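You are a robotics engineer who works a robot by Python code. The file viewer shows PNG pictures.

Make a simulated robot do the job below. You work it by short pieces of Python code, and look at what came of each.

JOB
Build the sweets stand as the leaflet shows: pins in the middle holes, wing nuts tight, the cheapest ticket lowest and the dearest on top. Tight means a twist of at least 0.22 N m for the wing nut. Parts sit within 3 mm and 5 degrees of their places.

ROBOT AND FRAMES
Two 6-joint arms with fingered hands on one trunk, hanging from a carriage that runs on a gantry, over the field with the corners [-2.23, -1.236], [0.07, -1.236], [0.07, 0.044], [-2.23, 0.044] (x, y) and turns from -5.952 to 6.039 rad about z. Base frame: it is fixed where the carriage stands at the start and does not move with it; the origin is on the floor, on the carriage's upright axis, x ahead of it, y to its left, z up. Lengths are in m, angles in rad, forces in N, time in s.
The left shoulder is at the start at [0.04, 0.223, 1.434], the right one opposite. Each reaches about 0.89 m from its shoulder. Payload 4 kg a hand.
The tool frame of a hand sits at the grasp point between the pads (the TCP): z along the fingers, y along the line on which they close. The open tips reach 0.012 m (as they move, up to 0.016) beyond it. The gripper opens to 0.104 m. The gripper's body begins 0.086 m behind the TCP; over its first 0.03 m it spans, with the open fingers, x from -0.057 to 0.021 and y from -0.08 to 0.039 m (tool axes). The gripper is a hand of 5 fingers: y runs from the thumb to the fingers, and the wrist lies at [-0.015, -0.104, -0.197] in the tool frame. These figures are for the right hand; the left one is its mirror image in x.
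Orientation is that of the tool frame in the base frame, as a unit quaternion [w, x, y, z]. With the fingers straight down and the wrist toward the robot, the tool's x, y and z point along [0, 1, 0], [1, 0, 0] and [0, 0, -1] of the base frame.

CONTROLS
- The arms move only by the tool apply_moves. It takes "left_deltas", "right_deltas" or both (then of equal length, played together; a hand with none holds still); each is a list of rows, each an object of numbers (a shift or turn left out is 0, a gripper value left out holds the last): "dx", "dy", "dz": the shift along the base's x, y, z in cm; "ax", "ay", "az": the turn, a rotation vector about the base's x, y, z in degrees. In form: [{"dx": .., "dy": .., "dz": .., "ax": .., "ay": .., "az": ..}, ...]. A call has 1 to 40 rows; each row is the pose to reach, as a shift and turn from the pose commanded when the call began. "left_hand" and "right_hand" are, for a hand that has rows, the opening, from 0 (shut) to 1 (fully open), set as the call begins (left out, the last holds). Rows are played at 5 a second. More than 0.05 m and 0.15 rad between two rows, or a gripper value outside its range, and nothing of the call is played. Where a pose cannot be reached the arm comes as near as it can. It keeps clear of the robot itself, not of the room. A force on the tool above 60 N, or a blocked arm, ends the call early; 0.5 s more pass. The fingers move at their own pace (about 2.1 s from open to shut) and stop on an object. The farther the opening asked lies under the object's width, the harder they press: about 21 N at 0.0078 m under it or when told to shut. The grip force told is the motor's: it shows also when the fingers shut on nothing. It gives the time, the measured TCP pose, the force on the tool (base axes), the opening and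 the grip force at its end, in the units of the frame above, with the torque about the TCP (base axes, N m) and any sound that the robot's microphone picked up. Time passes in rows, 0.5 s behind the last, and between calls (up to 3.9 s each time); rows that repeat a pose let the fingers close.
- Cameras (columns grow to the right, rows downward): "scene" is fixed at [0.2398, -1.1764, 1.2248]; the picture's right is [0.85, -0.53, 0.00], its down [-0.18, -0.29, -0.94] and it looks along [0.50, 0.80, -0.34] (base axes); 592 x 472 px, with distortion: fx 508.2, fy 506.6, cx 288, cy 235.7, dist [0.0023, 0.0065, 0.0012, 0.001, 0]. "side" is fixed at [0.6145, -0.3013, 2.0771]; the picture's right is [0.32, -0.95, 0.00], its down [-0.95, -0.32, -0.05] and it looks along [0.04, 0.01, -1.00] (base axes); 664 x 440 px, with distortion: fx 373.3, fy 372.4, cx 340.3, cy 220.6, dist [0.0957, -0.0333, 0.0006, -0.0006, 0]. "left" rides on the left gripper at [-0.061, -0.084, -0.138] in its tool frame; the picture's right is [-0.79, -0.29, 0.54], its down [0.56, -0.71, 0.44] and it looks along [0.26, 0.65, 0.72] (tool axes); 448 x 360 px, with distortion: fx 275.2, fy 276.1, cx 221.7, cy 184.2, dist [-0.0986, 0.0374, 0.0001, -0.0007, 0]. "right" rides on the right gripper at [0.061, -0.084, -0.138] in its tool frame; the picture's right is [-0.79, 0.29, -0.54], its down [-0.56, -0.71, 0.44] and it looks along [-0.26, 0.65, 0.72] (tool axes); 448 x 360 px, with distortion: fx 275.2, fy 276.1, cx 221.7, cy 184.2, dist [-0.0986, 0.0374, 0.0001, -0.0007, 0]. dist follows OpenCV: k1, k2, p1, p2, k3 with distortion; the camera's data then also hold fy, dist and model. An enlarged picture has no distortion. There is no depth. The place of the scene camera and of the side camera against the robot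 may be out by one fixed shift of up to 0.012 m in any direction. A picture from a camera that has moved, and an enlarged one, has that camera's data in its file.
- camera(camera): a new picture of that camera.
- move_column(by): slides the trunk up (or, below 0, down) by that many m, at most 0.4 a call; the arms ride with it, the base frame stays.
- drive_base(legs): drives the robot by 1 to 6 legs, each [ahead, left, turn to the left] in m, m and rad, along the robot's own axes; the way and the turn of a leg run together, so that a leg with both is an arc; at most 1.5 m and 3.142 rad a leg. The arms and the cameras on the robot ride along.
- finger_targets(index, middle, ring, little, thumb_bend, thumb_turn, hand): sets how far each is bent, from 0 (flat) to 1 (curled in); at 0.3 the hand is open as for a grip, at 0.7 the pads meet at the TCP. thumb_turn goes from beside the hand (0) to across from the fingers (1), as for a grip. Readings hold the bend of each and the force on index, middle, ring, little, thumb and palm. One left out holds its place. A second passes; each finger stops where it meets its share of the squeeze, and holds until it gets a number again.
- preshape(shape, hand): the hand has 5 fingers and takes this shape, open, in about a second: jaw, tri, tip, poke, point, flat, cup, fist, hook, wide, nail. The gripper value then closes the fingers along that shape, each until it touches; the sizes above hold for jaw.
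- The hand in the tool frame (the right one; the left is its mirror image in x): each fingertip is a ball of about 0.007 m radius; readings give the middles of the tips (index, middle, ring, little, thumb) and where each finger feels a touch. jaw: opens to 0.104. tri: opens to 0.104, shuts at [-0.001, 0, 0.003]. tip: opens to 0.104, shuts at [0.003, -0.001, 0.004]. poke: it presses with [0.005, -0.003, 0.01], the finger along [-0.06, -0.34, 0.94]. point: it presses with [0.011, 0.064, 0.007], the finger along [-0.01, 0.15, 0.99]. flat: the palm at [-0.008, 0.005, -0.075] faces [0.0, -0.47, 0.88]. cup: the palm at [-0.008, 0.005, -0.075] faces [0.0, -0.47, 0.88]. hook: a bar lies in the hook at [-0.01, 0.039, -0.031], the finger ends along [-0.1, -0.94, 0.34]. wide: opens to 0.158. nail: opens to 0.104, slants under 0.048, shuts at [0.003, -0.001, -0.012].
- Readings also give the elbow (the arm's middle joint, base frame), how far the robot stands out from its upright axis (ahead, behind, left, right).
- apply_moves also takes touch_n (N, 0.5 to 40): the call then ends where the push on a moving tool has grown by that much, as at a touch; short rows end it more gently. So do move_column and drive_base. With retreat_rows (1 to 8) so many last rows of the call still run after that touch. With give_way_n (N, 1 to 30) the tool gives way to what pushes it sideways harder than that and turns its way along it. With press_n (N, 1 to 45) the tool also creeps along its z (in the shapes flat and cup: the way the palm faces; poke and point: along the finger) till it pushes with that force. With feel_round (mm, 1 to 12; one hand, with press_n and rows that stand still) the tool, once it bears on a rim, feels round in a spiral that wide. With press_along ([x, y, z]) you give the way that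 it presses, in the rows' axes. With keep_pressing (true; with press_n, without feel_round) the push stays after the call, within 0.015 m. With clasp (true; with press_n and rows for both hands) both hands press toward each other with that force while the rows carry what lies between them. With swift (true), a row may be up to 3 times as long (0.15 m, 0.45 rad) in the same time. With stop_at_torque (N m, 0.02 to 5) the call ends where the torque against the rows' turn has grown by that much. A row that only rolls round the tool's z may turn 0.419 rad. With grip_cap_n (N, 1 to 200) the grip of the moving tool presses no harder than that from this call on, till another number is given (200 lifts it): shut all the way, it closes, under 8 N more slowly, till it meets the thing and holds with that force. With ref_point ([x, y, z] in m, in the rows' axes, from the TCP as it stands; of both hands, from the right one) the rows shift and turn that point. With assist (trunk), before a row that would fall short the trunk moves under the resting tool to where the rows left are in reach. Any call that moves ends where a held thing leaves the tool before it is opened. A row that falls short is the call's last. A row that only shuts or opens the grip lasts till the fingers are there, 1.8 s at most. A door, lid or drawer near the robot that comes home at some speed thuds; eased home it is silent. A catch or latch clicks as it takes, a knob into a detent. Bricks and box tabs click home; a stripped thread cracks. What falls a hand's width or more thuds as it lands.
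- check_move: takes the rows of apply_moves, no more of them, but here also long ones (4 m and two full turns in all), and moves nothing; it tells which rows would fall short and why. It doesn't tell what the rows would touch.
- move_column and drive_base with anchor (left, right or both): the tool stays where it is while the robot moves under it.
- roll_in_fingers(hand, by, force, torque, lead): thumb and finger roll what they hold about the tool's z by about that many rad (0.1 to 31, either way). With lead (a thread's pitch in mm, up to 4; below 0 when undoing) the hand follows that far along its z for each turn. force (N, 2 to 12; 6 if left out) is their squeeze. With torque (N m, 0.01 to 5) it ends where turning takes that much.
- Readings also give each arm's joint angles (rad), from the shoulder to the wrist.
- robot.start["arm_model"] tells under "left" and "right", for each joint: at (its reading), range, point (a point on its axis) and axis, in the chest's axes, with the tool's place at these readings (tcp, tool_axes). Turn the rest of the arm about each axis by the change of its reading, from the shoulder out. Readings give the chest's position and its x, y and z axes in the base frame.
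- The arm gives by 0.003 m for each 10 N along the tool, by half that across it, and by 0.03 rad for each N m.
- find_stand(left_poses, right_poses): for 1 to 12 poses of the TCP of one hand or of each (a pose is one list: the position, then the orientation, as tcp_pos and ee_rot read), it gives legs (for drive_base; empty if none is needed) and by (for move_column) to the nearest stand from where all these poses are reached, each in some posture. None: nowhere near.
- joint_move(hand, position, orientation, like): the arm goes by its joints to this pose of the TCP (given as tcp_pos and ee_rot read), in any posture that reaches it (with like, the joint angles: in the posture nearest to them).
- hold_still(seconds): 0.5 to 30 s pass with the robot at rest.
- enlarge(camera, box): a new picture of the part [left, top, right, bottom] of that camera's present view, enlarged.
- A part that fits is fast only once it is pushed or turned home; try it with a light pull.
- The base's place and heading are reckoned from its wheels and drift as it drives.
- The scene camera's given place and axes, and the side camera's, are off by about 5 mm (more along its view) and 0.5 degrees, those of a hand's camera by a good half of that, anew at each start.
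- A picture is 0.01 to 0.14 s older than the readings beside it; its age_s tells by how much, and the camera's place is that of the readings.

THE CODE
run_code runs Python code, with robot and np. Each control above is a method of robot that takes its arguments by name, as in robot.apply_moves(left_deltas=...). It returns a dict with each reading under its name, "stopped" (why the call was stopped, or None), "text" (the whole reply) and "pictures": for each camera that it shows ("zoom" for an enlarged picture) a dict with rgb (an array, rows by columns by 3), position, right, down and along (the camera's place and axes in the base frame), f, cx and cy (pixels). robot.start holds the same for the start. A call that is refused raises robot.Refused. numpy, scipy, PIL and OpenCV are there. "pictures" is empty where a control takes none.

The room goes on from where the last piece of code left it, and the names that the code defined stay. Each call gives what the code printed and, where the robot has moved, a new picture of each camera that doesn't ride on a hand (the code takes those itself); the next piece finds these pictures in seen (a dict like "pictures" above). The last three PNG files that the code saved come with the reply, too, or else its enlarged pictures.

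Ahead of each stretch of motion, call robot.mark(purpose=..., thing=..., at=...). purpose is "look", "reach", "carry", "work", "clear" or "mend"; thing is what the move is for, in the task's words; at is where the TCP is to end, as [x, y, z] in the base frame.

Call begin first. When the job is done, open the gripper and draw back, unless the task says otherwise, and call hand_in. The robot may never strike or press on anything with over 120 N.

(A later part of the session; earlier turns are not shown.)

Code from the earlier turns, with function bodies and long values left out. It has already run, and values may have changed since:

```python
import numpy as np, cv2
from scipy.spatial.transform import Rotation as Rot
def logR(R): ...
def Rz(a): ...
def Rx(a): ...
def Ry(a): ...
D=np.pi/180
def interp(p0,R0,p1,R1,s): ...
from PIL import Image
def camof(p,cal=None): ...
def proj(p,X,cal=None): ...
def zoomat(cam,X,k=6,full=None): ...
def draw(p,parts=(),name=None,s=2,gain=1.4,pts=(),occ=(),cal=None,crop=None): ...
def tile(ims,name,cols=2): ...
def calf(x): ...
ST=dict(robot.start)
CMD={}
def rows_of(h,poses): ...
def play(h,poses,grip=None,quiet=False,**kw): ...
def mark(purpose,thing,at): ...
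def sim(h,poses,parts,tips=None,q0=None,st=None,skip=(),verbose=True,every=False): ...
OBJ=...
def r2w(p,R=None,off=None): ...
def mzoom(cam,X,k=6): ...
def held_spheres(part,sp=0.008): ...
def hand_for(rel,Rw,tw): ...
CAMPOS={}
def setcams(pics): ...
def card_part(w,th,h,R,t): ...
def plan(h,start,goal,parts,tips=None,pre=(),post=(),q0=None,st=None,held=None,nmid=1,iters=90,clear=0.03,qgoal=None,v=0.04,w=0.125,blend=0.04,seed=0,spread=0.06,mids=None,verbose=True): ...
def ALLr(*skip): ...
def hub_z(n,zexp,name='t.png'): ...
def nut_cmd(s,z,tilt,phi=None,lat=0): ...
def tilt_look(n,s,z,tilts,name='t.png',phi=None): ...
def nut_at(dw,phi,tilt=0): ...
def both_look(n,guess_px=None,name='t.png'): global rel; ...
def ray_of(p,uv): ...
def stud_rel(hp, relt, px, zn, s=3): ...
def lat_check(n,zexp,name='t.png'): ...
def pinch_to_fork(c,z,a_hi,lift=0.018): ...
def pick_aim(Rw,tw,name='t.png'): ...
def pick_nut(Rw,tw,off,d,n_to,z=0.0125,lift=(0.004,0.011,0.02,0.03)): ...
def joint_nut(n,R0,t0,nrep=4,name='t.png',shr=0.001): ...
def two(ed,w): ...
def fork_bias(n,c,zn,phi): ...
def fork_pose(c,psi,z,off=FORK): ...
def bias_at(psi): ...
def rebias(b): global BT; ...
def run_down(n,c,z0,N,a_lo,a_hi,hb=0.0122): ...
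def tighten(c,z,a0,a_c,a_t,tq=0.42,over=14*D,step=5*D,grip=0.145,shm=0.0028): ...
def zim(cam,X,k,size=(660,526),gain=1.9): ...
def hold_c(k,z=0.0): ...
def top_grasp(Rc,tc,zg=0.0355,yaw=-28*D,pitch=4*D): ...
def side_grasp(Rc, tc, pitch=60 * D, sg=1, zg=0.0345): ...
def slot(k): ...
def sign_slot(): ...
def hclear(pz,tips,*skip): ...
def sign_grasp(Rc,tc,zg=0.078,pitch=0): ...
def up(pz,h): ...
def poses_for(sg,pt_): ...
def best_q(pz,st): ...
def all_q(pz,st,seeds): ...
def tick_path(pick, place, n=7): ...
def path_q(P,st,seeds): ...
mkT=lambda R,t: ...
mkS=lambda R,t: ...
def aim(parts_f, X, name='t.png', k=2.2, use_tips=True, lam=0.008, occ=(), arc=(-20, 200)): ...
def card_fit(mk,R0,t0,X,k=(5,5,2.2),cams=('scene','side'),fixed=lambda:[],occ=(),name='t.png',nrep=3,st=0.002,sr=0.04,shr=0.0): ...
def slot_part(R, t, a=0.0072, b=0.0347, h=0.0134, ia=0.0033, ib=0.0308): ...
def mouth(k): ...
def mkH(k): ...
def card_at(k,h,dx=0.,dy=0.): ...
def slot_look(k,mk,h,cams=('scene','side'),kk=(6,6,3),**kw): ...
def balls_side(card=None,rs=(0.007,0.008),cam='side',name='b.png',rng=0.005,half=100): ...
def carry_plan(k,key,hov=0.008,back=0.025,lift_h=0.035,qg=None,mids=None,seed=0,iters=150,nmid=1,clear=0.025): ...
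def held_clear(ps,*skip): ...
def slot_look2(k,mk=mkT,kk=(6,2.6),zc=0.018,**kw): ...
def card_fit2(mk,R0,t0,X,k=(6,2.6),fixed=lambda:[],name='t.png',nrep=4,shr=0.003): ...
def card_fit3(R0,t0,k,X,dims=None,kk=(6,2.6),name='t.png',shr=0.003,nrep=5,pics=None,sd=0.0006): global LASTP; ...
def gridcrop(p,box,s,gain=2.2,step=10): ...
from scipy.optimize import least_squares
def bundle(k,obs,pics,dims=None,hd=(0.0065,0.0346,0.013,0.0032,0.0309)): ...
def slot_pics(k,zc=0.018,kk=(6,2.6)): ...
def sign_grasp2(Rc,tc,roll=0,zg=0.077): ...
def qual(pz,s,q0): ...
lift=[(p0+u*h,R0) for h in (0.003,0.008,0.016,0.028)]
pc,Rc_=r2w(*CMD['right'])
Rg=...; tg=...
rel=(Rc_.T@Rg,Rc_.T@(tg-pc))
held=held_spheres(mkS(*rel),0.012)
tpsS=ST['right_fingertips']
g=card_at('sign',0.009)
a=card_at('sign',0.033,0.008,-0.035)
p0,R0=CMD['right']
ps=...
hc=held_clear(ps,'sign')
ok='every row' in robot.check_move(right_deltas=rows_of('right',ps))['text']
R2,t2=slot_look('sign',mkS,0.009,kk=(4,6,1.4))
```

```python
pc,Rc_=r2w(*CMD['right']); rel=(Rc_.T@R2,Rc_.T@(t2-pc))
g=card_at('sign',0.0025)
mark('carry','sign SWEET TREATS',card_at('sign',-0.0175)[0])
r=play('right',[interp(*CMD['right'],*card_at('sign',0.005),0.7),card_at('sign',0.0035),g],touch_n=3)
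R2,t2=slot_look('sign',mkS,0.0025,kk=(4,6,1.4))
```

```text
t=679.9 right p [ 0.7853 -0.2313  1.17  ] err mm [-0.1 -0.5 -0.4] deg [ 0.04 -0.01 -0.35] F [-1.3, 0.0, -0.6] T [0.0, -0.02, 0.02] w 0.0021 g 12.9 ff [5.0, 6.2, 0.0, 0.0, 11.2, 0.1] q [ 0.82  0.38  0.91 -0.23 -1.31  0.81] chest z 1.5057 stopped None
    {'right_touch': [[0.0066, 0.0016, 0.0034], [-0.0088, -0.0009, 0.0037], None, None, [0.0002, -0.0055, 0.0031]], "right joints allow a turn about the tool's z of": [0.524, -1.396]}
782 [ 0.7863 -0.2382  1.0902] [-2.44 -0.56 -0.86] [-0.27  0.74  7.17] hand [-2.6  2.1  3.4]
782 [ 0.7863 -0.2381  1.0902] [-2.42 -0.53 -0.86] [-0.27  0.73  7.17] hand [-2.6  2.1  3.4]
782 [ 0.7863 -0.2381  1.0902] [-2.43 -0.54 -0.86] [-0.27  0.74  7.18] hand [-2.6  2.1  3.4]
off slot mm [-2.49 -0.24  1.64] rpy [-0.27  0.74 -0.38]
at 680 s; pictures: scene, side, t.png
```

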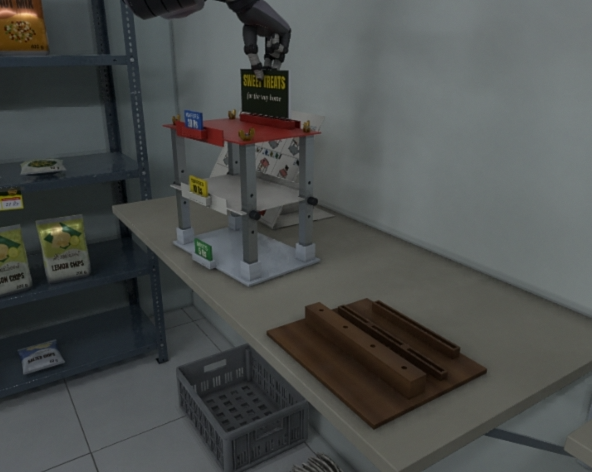

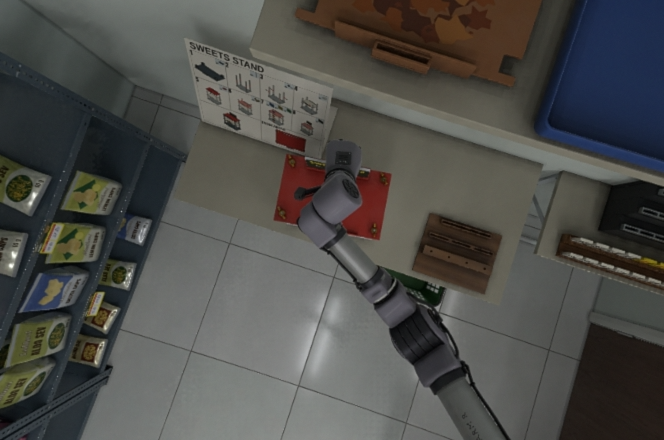

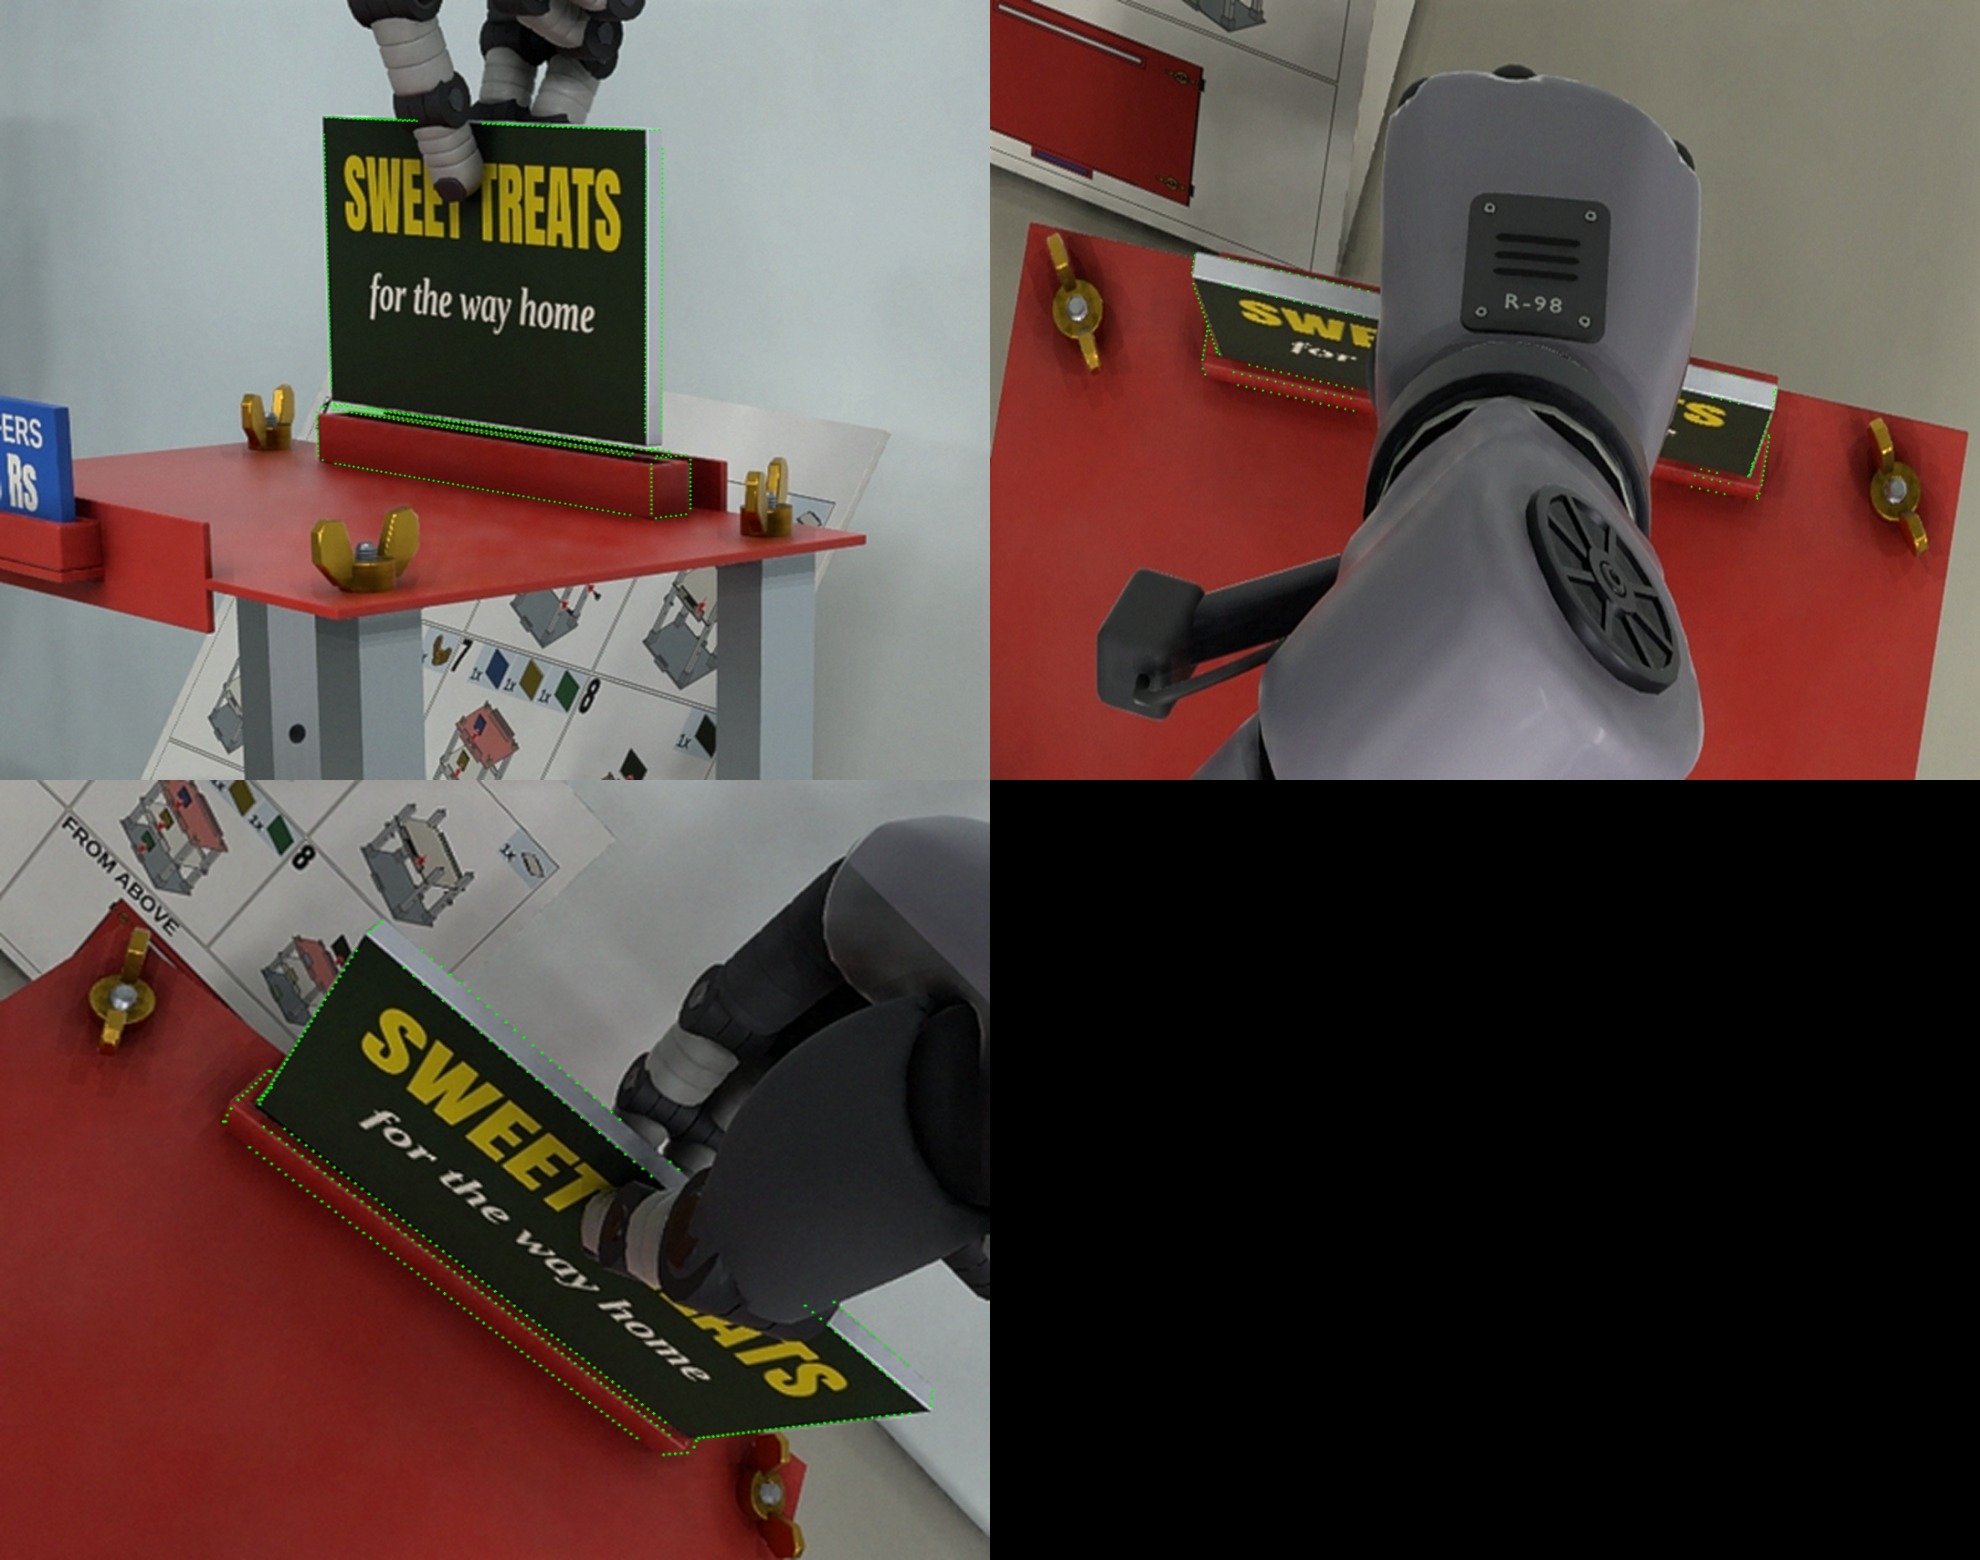

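```python
def sign_ends(name='a.png',gain=2.4,s=3):
    Rs,m=mouth('sign'); ims=[]; out=[]
    for cam,kk in (('scene',6),('side',6),('right',5)):
        for sy in (1,-1):
            X=m+Rs@[0,0.078*sy,0.0]; p=zoomat(cam,X,kk); u=proj(p,X); r=int(0.022*p['f']/np.linalg.norm(X-camof(p)[0]))
            x0,y0=int(u[0])-r,int(u[1])-r; rgb=np.pad(p['rgb'],((300,300),(300,300),(0,0)))
            im=cv2.resize(np.clip(rgb[y0+300:y0+300+2*r,x0+300:x0+300+2*r]*gain,0,255).astype(np.uint8),(640,640),interpolation=cv2.INTER_CUBIC)
            ims.append(im); out.append((p,(x0,y0),640/(2*r)))
    Image.fromarray(np.vstack([np.hstack(ims[0::2]),np.hstack(ims[1::2])])).save(name); return out
SE=sign_ends()
```

```text
at 680 s; pictures: a.png
```

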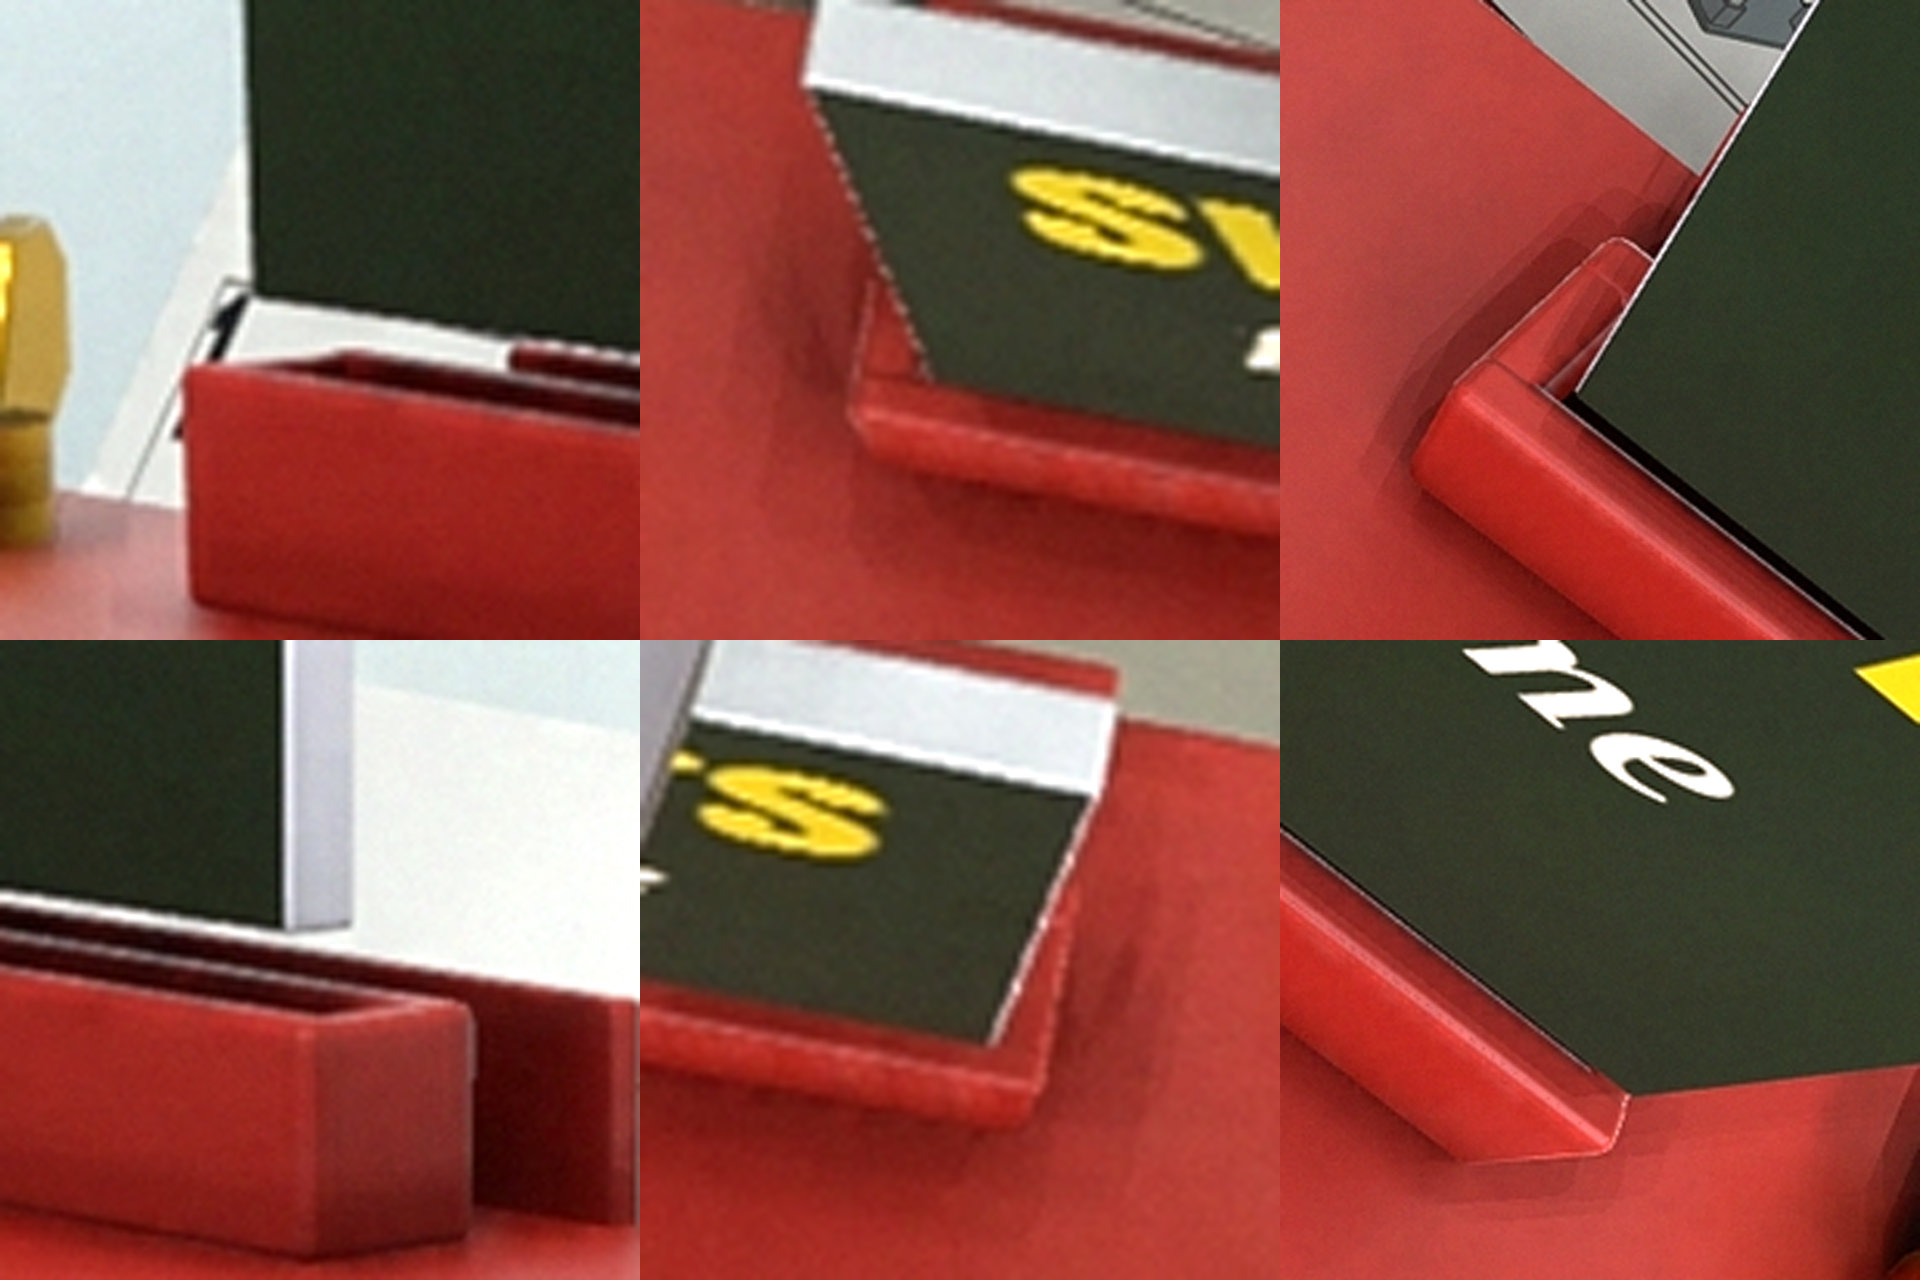

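```python
def bundleS(obs,SE,dims=(0.08,0.003,0.088),sd=(0.0005,0.0003,0.003),hd=(0.0075,0.0847,0.0175,0.0037,0.081),rot0=(0,0.01,0)):
    Rs,m=mouth('sign'); dims=np.array(dims); hd=np.array(hd); CAMPOS.clear(); setcams([s[0] for s in SE])
    sig=np.r_[[0.01]*3,[0.02,0.02,0.04],sd,[0.0004]*5,[0.001]*3,0.004,[0.005]*3,[0.005]*3,[0.001]*3]
    def pt(x,n):
        kind,f,v,s=n; sx=-1 if f=='F' else 1; sy=1 if s=='L' else -1; Rh=Rs@Rz(x[17]); mh=m+x[14:17]
        if kind=='t':
            w,t,h=dims+x[6:9]; return mh+Rh@(x[:3]+Rot.from_rotvec(x[3:6]).apply([sx*t,sy*w,h*(v=='T')]))
        a,b,h,ia,ib=hd+x[9:14]
        return mh+Rh@np.array([sx*a,sy*b,-h*(v=='B')] if kind=='h' else [sx*ia,sy*ib,0])
    def res(x):
        cal=calf({'right'+str(i):x[18+i] for i in range(6)}); r=[]
        for i,((p,org,s),ob) in enumerate(zip(SE,obs)):
            for n,uv in ob.items(): r+=list((proj(p,pt(x,n)+(x[24:27] if i in (2,3) else 0),cal)-((np.array(uv)+0.5)/s-0.5+org))*s/(3 if n[0]=='t' else 5))
        return np.r_[r,x/sig]
    x0=np.zeros(len(sig)); x0[2]=0.004; s=least_squares(res,x0,x_scale=sig,loss='soft_l1'); x=s.x
    C=np.linalg.inv(s.jac.T@s.jac); print('off mm',(x[:3]*1000).round(2),'+-',(np.sqrt(np.diag(C))[:3]*1000).round(2),'rot deg',np.degrees(x[3:6]).round(2),'+-',np.degrees(np.sqrt(np.diag(C))[3:6]).round(2))
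    print('dims',((dims+x[6:9])*1000).round(2),'holder',((hd+x[9:14])*1000).round(2),'shift',(x[14:17]*1000).round(2),np.degrees(x[17]).round(2),'cam',(x[18:]*1000).round(1))
    print('res',s.fun[:-len(sig)].round(1))
    return Rs@Rot.from_rotvec(x[3:6]).as_matrix(), m+Rs@x[:3]
HS=[dict(hFTL=(184,366),hFBL=(192,600),iBTL=(346,360)),dict(hFTR=(318,378),hBTR=(472,364),hFBR=(317,620),hBBR=(472,598),iFTR=(322,372),iBTR=(407,362)),dict(hFTL=(207,407),hFBL=(225,462)),dict(hFTR=(405,452),hFBR=(388,487))]
obs=[dict(tFBL=(254,296),**HS[0]),dict(tFBR=(287,290),tBBR=(353,284),**HS[1]),dict(tFTL=(163,85),tFBL=(289,380),**HS[2]),dict(tFTR=(458,158),tBTR=(480,62),tFBR=(354,407),**HS[3]),
     dict(tFBL=(293,393),iFTL=(260,387),hFTL=(172,381),hFBL=(130,472),hBTL=(335,232)),dict(tFBR=(352,457),hFTR=(334,512),hFBR=(182,522))]
R3,t3=bundleS(obs,SE)
```

```text
off mm [-2.48 -0.83  5.04] +- [0.2  0.15 0.2 ] rot deg [-0.34  0.54 -0.39] +- [0.08 0.24 0.09]
dims [80.    2.94 89.16] holder [ 7.   84.79 15.66  3.78 81.27] shift [ 0.16  0.02 -2.33] 0.06 cam [-2.4 -2.4 -5.9  0.1 -0.1 -4.4  0.1  0.   0.5]
res [ 0.2  0.3 -0.4 -0.7 -0.3  0.6 -0.  -1.2  0.1 -0.3  0.9 -0.6 -0.7  0.8  0.7 -0.2 -0.3  0.5  0.7  0.6 -0.9  0.  -0.5 -0.1  0.3 -0.2  0.1  0.2 -0.1
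  0.4  0.3 -1.8  0.9 -0.1 -0.4  0.4 -0.2  0.7 -0.5 -0.8 -0.8 -0.5 -0.5 -0.2  0.1 -0.4  0.8  0.7 -0.5 -0.4  0.1  0.6 -0.7 -0.4  0.4  0.2  1.6  0.4]
at 680 s; pictures: none, as the robot has not moved
```

```python
pc,Rc_=r2w(*CMD['right']); rel=(Rc_.T@R3,Rc_.T@(t3-pc))
g=card_at('sign',0.0018,-0.0003,0)
mark('carry','sign SWEET TREATS',card_at('sign',-0.0157)[0])
r=play('right',[interp(*CMD['right'],*g,0.6),g],touch_n=3)
SE=sign_ends()
```

```text
t=680.6 right p [ 0.7863 -0.2287  1.1672] err mm [-0.5  1.5  0. ] deg [ 0.25  0.16 -0.16] F [0.3, 0.3, -0.4] T [0.01, -0.02, 0.02] w 0.0018 g 12.7 ff [5.0, 6.5, 0.1, 0.0, 11.5, 0.0] q [ 0.82  0.38  0.9  -0.22 -1.29  0.81] chest z 1.5057 stopped None
    {'right_touch': [[0.0073, 0.002, 0.0038], [-0.0085, -0.0009, 0.0028], None, None, [-0.0003, -0.0053, 0.0027]], "right joints allow a turn about the tool's z of": [0.524, -1.396]}
at 681 s; pictures: scene, side, a.png
```

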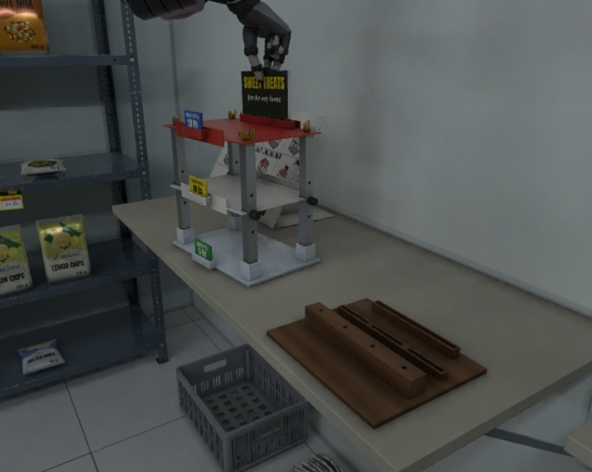

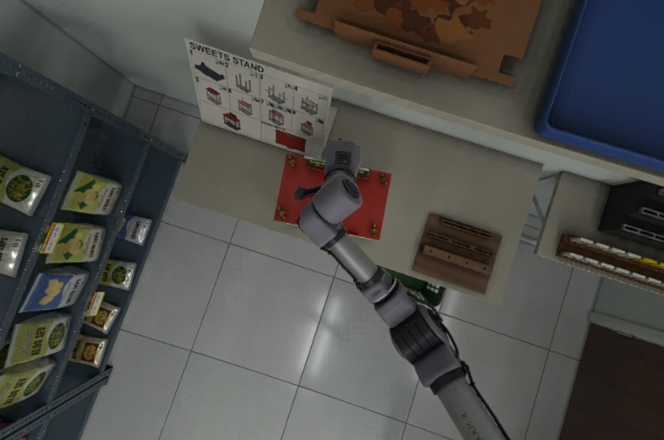

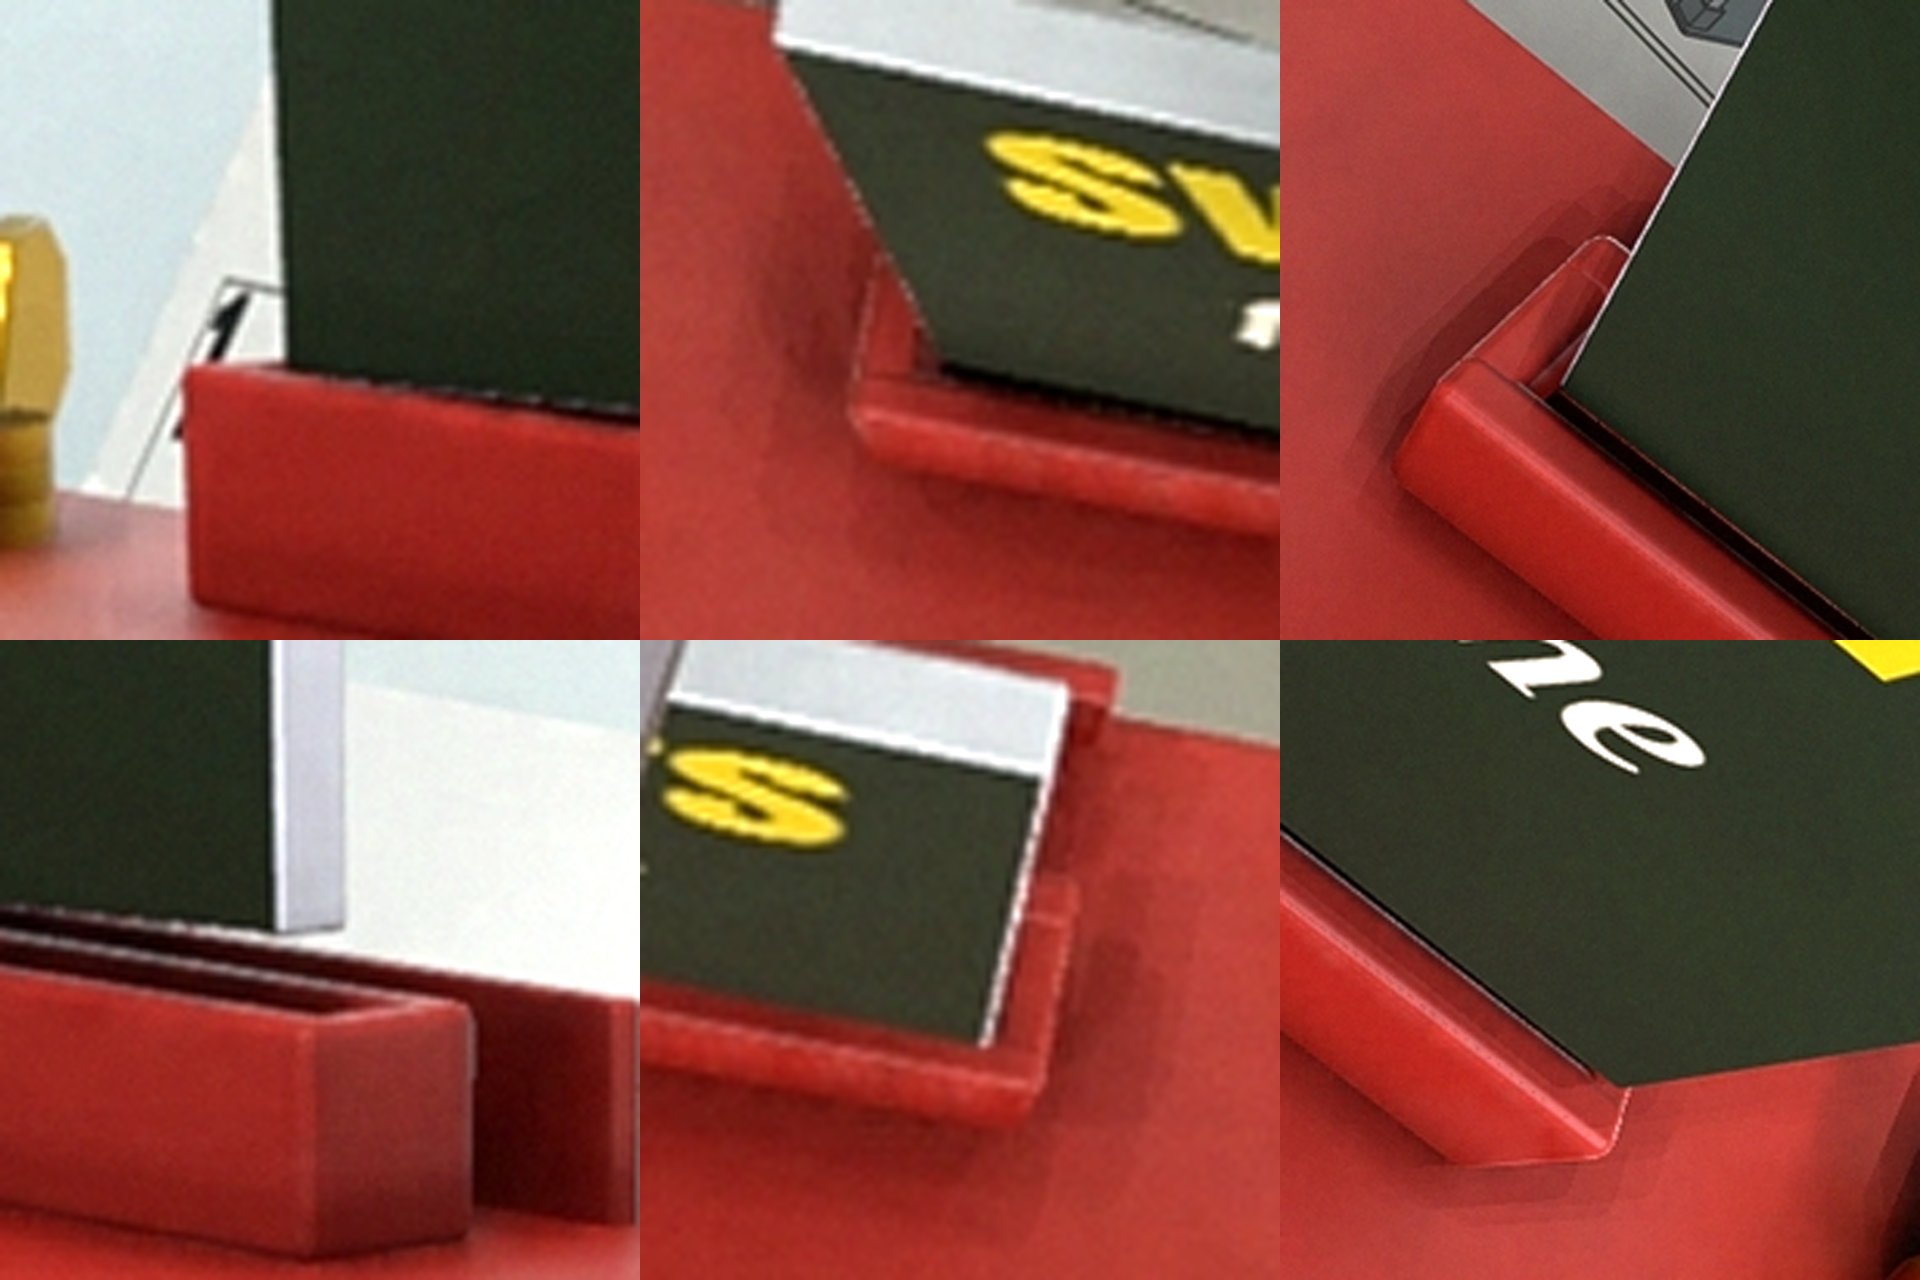

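```python
obs=[dict(tFBL=(290,368),hFTL=(184,366),hFBL=(192,600)),dict(tFBR=(277,292),tBBR=(343,287),**HS[1]),dict(tFTL=(133,43),tFBL=(305,365),**HS[2]),dict(tFTR=(408,139),tBTR=(430,46),tFBR=(345,407),**HS[3]),
     dict(tFBL=(281,385),iFTL=(238,380),hFTL=(154,384),hFBL=(110,468),hBTL=(323,230)),dict(tFBR=(348,447),hFTR=(332,514),hFBR=(172,524))]
R3,t3=bundleS(obs,SE,dims=(0.08,0.003,0.0892),sd=(0.0003,0.0002,0.001),hd=(0.007,0.0848,0.0155,0.0038,0.0812))
Rs,m=mouth('sign')
for sy in (1,-1): print(((t3+R3@[0,0.08*sy,0]-m)@Rs*1000).round(2))
pc,Rc_=r2w(*CMD['right']); print(np.degrees(logR(R3@(Rc_@rel[0]).T)),(t3-pc-Rc_@rel[1])*1000, ST['right_fingertips'])
```

```text
off mm [-1.28 -0.41  2.51] +- [0.22 0.16 0.22] rot deg [-2.05  0.88 -1.3 ] +- [0.09 0.22 0.1 ]
dims [79.77  2.86 90.06] holder [ 7.01 84.7  15.51  3.79 81.43] shift [ 0.16  0.03 -2.36] 0.06 cam [-2.  -1.7 -4.5 -0.3  0.1 -1.2 -0.1 -0.2  0.6]
res [-0.9  0.6 -0.3 -0.6 -0.2  0.2  1.  -0.6  1.5 -0.9 -0.9  0.9  0.6 -0.2 -0.6  0.1  0.5  0.2 -0.6  0.2 -0.2  0.1  0.9  0.1 -1.1 -1.6  0.5  1.1  0.9
 -1.3  0.6 -0.2 -0.4  0.3 -0.4  0.9 -0.3 -0.1 -0.6  0.   0.1  0.3  0.1 -0.2  0.7 -0.6 -0.3  0.  -1.   0.1 -2.1  0.1  1.  -0.2  3.4  0.1]
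[ 0.52 79.52 -0.37]
[ -3.08 -80.34   5.38]
[-2.1465  0.6075 -1.305 ] [-0.9187 -0.5338  0.7057] [[0.0063, 0.0062, 0.0031], [-0.0105, 0.0039, 0.0031], [-0.027, -0.0041, -0.0656], [-0.0428, -0.0077, -0.0696], [-0.0002, -0.0114, 0.0013]]
at 681 s; pictures: none, as the robot has not moved
```

```python
rel=(Rc_.T@R3,Rc_.T@(t3-pc))
def sign_pose(corner,roll,yaw=0,pitch=0):
    R=Rs@Rz(yaw*D)@Rx(roll*D)@Ry(pitch*D); t=m+Rs@np.array(corner)-R@[0,0.08,0]; return hand_for(rel,R,t)
g=sign_pose([0.0002,0.0797,-0.002],-1.8,0.15,0.5)
print((g[0]-CMD['right'][0])*1000)
mark('carry','sign SWEET TREATS',card_at('sign',-0.0157)[0])
r=play('right',[interp(*CMD['right'],*g,0.6),g],touch_n=3)
SE=sign_ends()
```

```text
[ 1.1461  0.0143 -1.9669]
t=681.5 right p [ 0.789  -0.2282  1.1645] err mm [ 1.1  2.  -0.7] deg [ 0.16  0.04 -0.3 ] F [0.4, 0.4, 0.3] T [0.03, 0.04, 0.01] w 0.0016 g 13.5 ff [5.1, 6.4, 0.0, 0.1, 11.6, 0.0] q [ 0.8   0.38  0.91 -0.21 -1.26  0.8 ] chest z 1.5057 stopped None
    {'right_touch': [[0.0069, 0.0016, 0.0041], [-0.0087, -0.001, 0.003], None, None, [0.0, -0.0047, 0.0025]], "right joints allow a turn about the tool's z of": [0.524, -1.396]}
at 682 s; pictures: scene, side, a.png
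```

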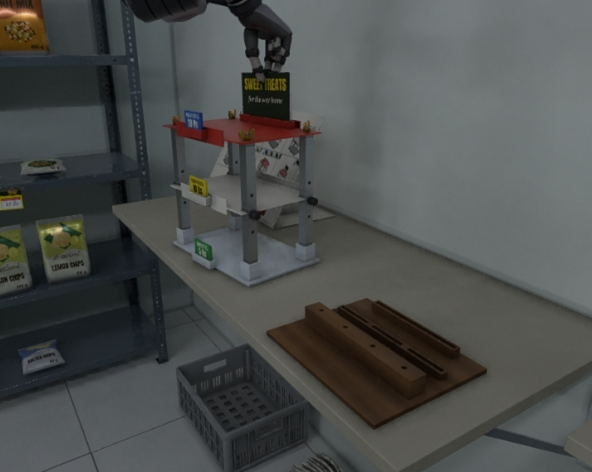

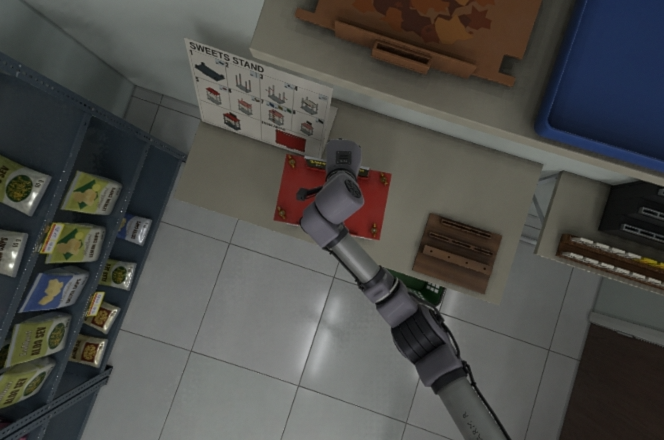

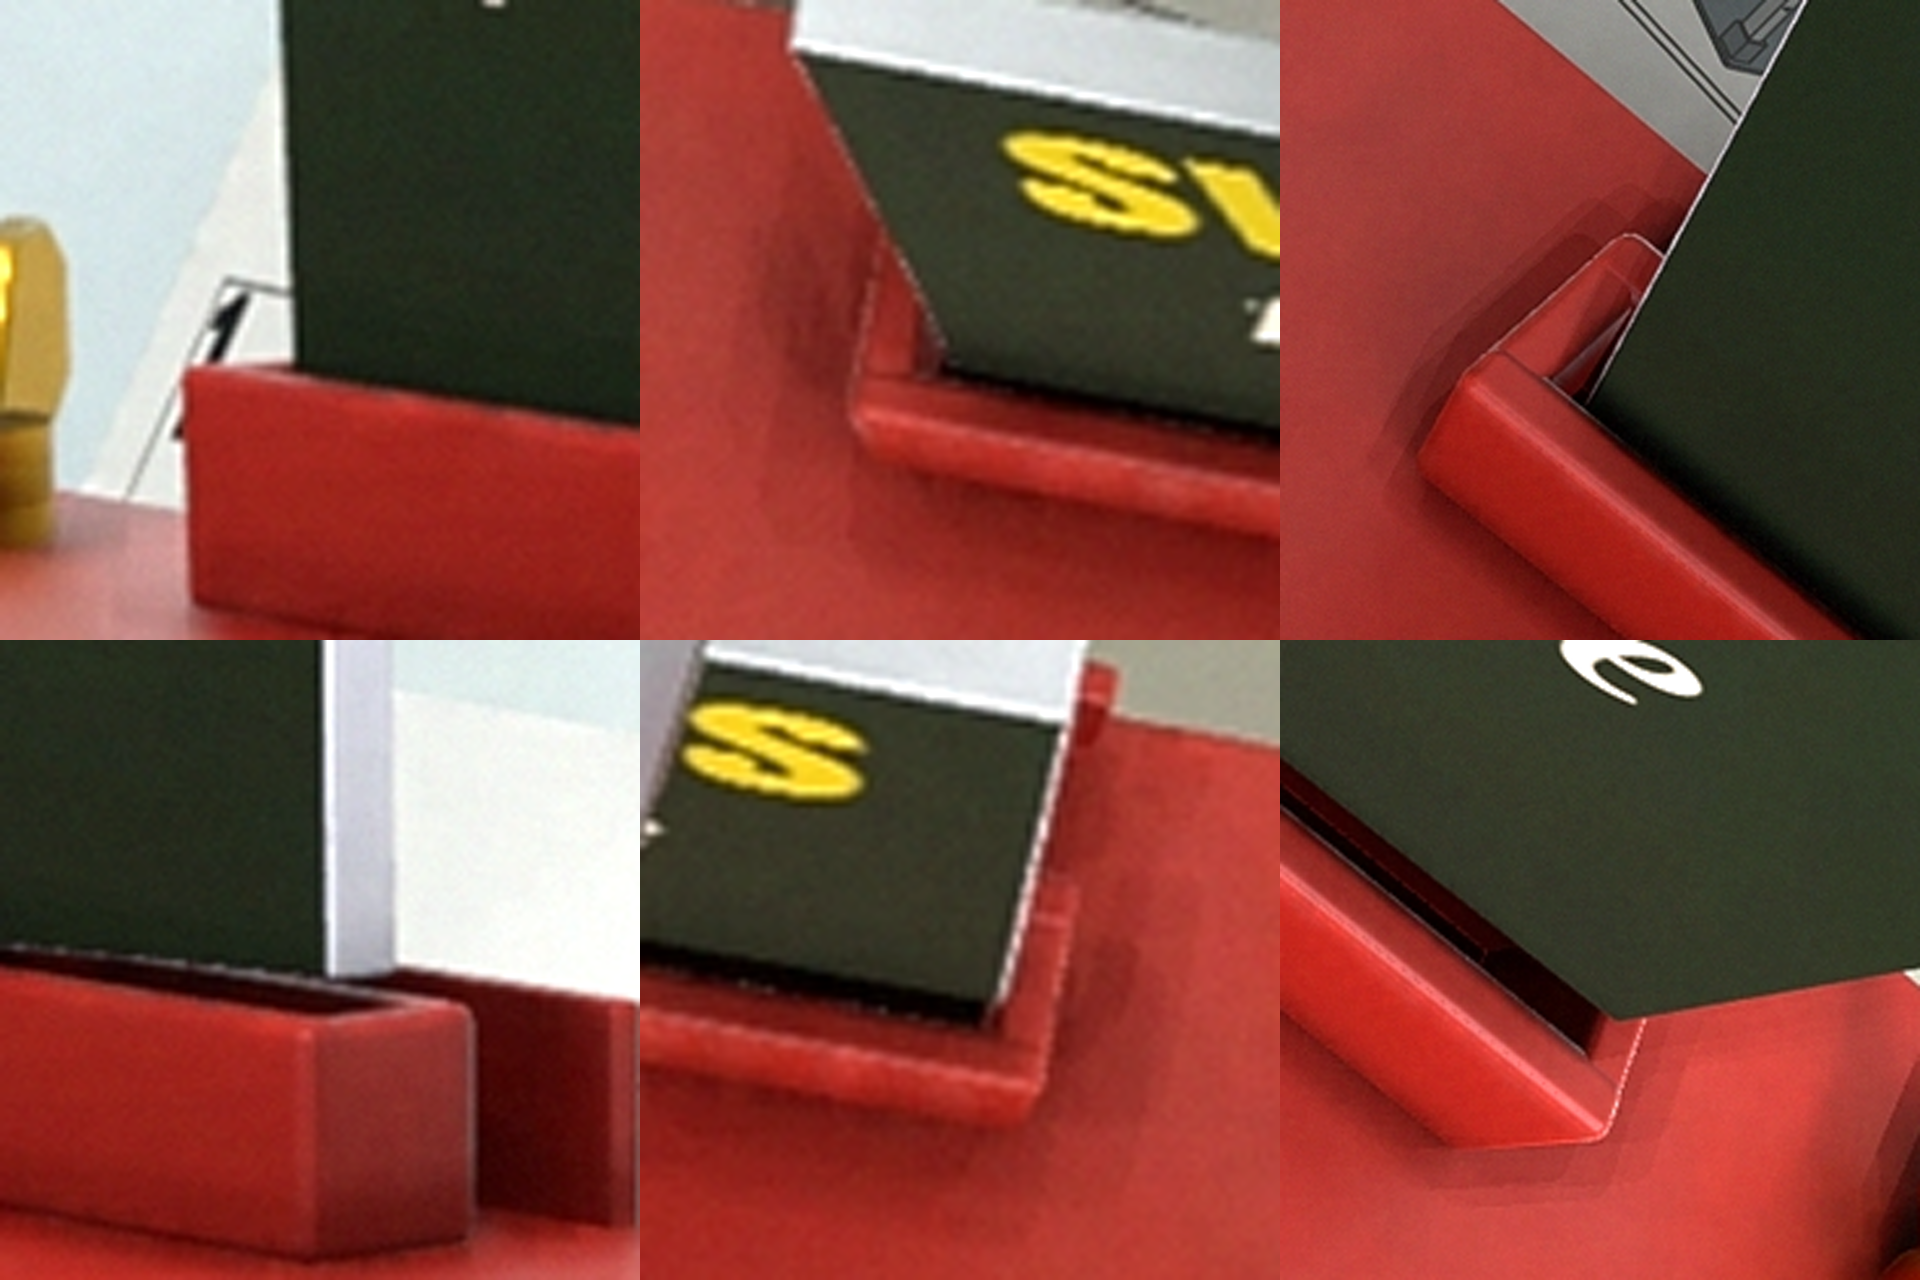

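```python
obs=[dict(hFTL=(184,366),hFBL=(192,600)),dict(tFBR=(329,338),tBBR=(396,332),**HS[1]),dict(tFTL=(151,47),**HS[2]),dict(tFTR=(428,87),tFBR=(360,365),**HS[3]),
     dict(iFTL=(264,376),hFTL=(180,378),hFBL=(137,462),hBTL=(349,228)),dict(tFBR=(338,380),iFTR=(309,418),hFTR=(328,501),hFBR=(172,509))]
R3,t3=bundleS(obs,SE,dims=(0.0799,0.0029,0.0898),sd=(0.0002,0.0002,0.0005),hd=(0.007,0.0848,0.0155,0.0038,0.0813))
for sy in (1,-1): print(((t3+R3@[0,0.08*sy,0]-m)@Rs*1000).round(2))
```

```text
off mm [ 0.76 -0.97 -0.76] +- [0.26 0.23 0.3 ] rot deg [-2.02  1.07 -0.05] +- [0.16 0.17 0.14]
dims [79.87  2.84 89.8 ] holder [ 6.99 84.8  15.5   3.84 81.49] shift [ 0.11 -0.06 -2.33] 0.01 cam [-2.  -2.  -7.3 -0.2 -0.9 -3.3  0.   0.   0.3]
res [-0.2 -0.7 -0.1  0.1  0.7 -0.3  0.2 -0.3 -0.8  0.9  0.6 -0.2 -0.5  0.1  0.5  0.2 -0.8  0.2 -0.1  0.1 -0.1 -0.   0.2  0.7  0.5 -1.6  0.1  0.1  0.1
 -0.  -0.4 -0.  -0.6  0.2  0.  -0.1  0.8 -0.7 -0.4  0.2 -0.6  0.6 -1.7  0.2  0.3 -0.3  0.6 -0.4  2.1  0.2]
[ 0.8  78.98 -3.58]
[  0.71 -80.92   2.05]
at 682 s; pictures: none, as the robot has not moved
```

```python
pc,Rc_=r2w(*CMD['right']); rel=(Rc_.T@R3,Rc_.T@(t3-pc))
ps=[sign_pose([0.0004,0.0798,-0.0042],-1.5,0,0.8),sign_pose([0.0003,0.0799,-0.005],-0.9,0,0.6),sign_pose([0.0002,0.08,-0.007],-0.3,0,0.4)]+[sign_pose([0.0001,0.08,h],0,0,0.2) for h in (-0.0095,-0.0125,-0.0148,-0.0163,-0.0175)]
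mark('carry','sign SWEET TREATS',ps[-2][0])
r=play('right',ps,touch_n=3.5)
SE=sign_ends()
pc,Rc_=r2w(*CMD['right'])
mkS=lambda R,t: card_part(0.08,0.003,0.09,R,t)
pics=[mzoom('scene',m+[0,0,0.03],4),mzoom('side',m+[0,0,0.03],6)]; S0=mkS(Rs,m+[0,0,-0.0023-0.0157])
tile([cv2.resize(draw(p,[S0],None,s=2,gain=1.8),(990,780),interpolation=cv2.INTER_AREA) for p in pics],'t.png',cols=2)
```

```text
t=683.4 right p [ 0.7876 -0.2312  1.1495] err mm [1.3 1.  0.9] deg [-0.23  0.09 -0.48] F [0.3, 0.0, 0.9] T [0.01, 0.02, -0.01] w 0.0014 g 12.8 ff [5.6, 6.8, 0.0, 0.0, 12.6, 0.0] q [ 0.75  0.39  0.94 -0.2  -1.23  0.83] chest z 1.5058 stopped None
    {'right_touch': [[0.0066, 0.0021, 0.0032], [-0.0091, -0.001, 0.0033], None, None, [-0.0008, -0.0052, 0.0025]], "right joints allow a turn about the tool's z of": [0.698, -1.396]}
at 683 s; pictures: scene, side, a.png, t.png
```

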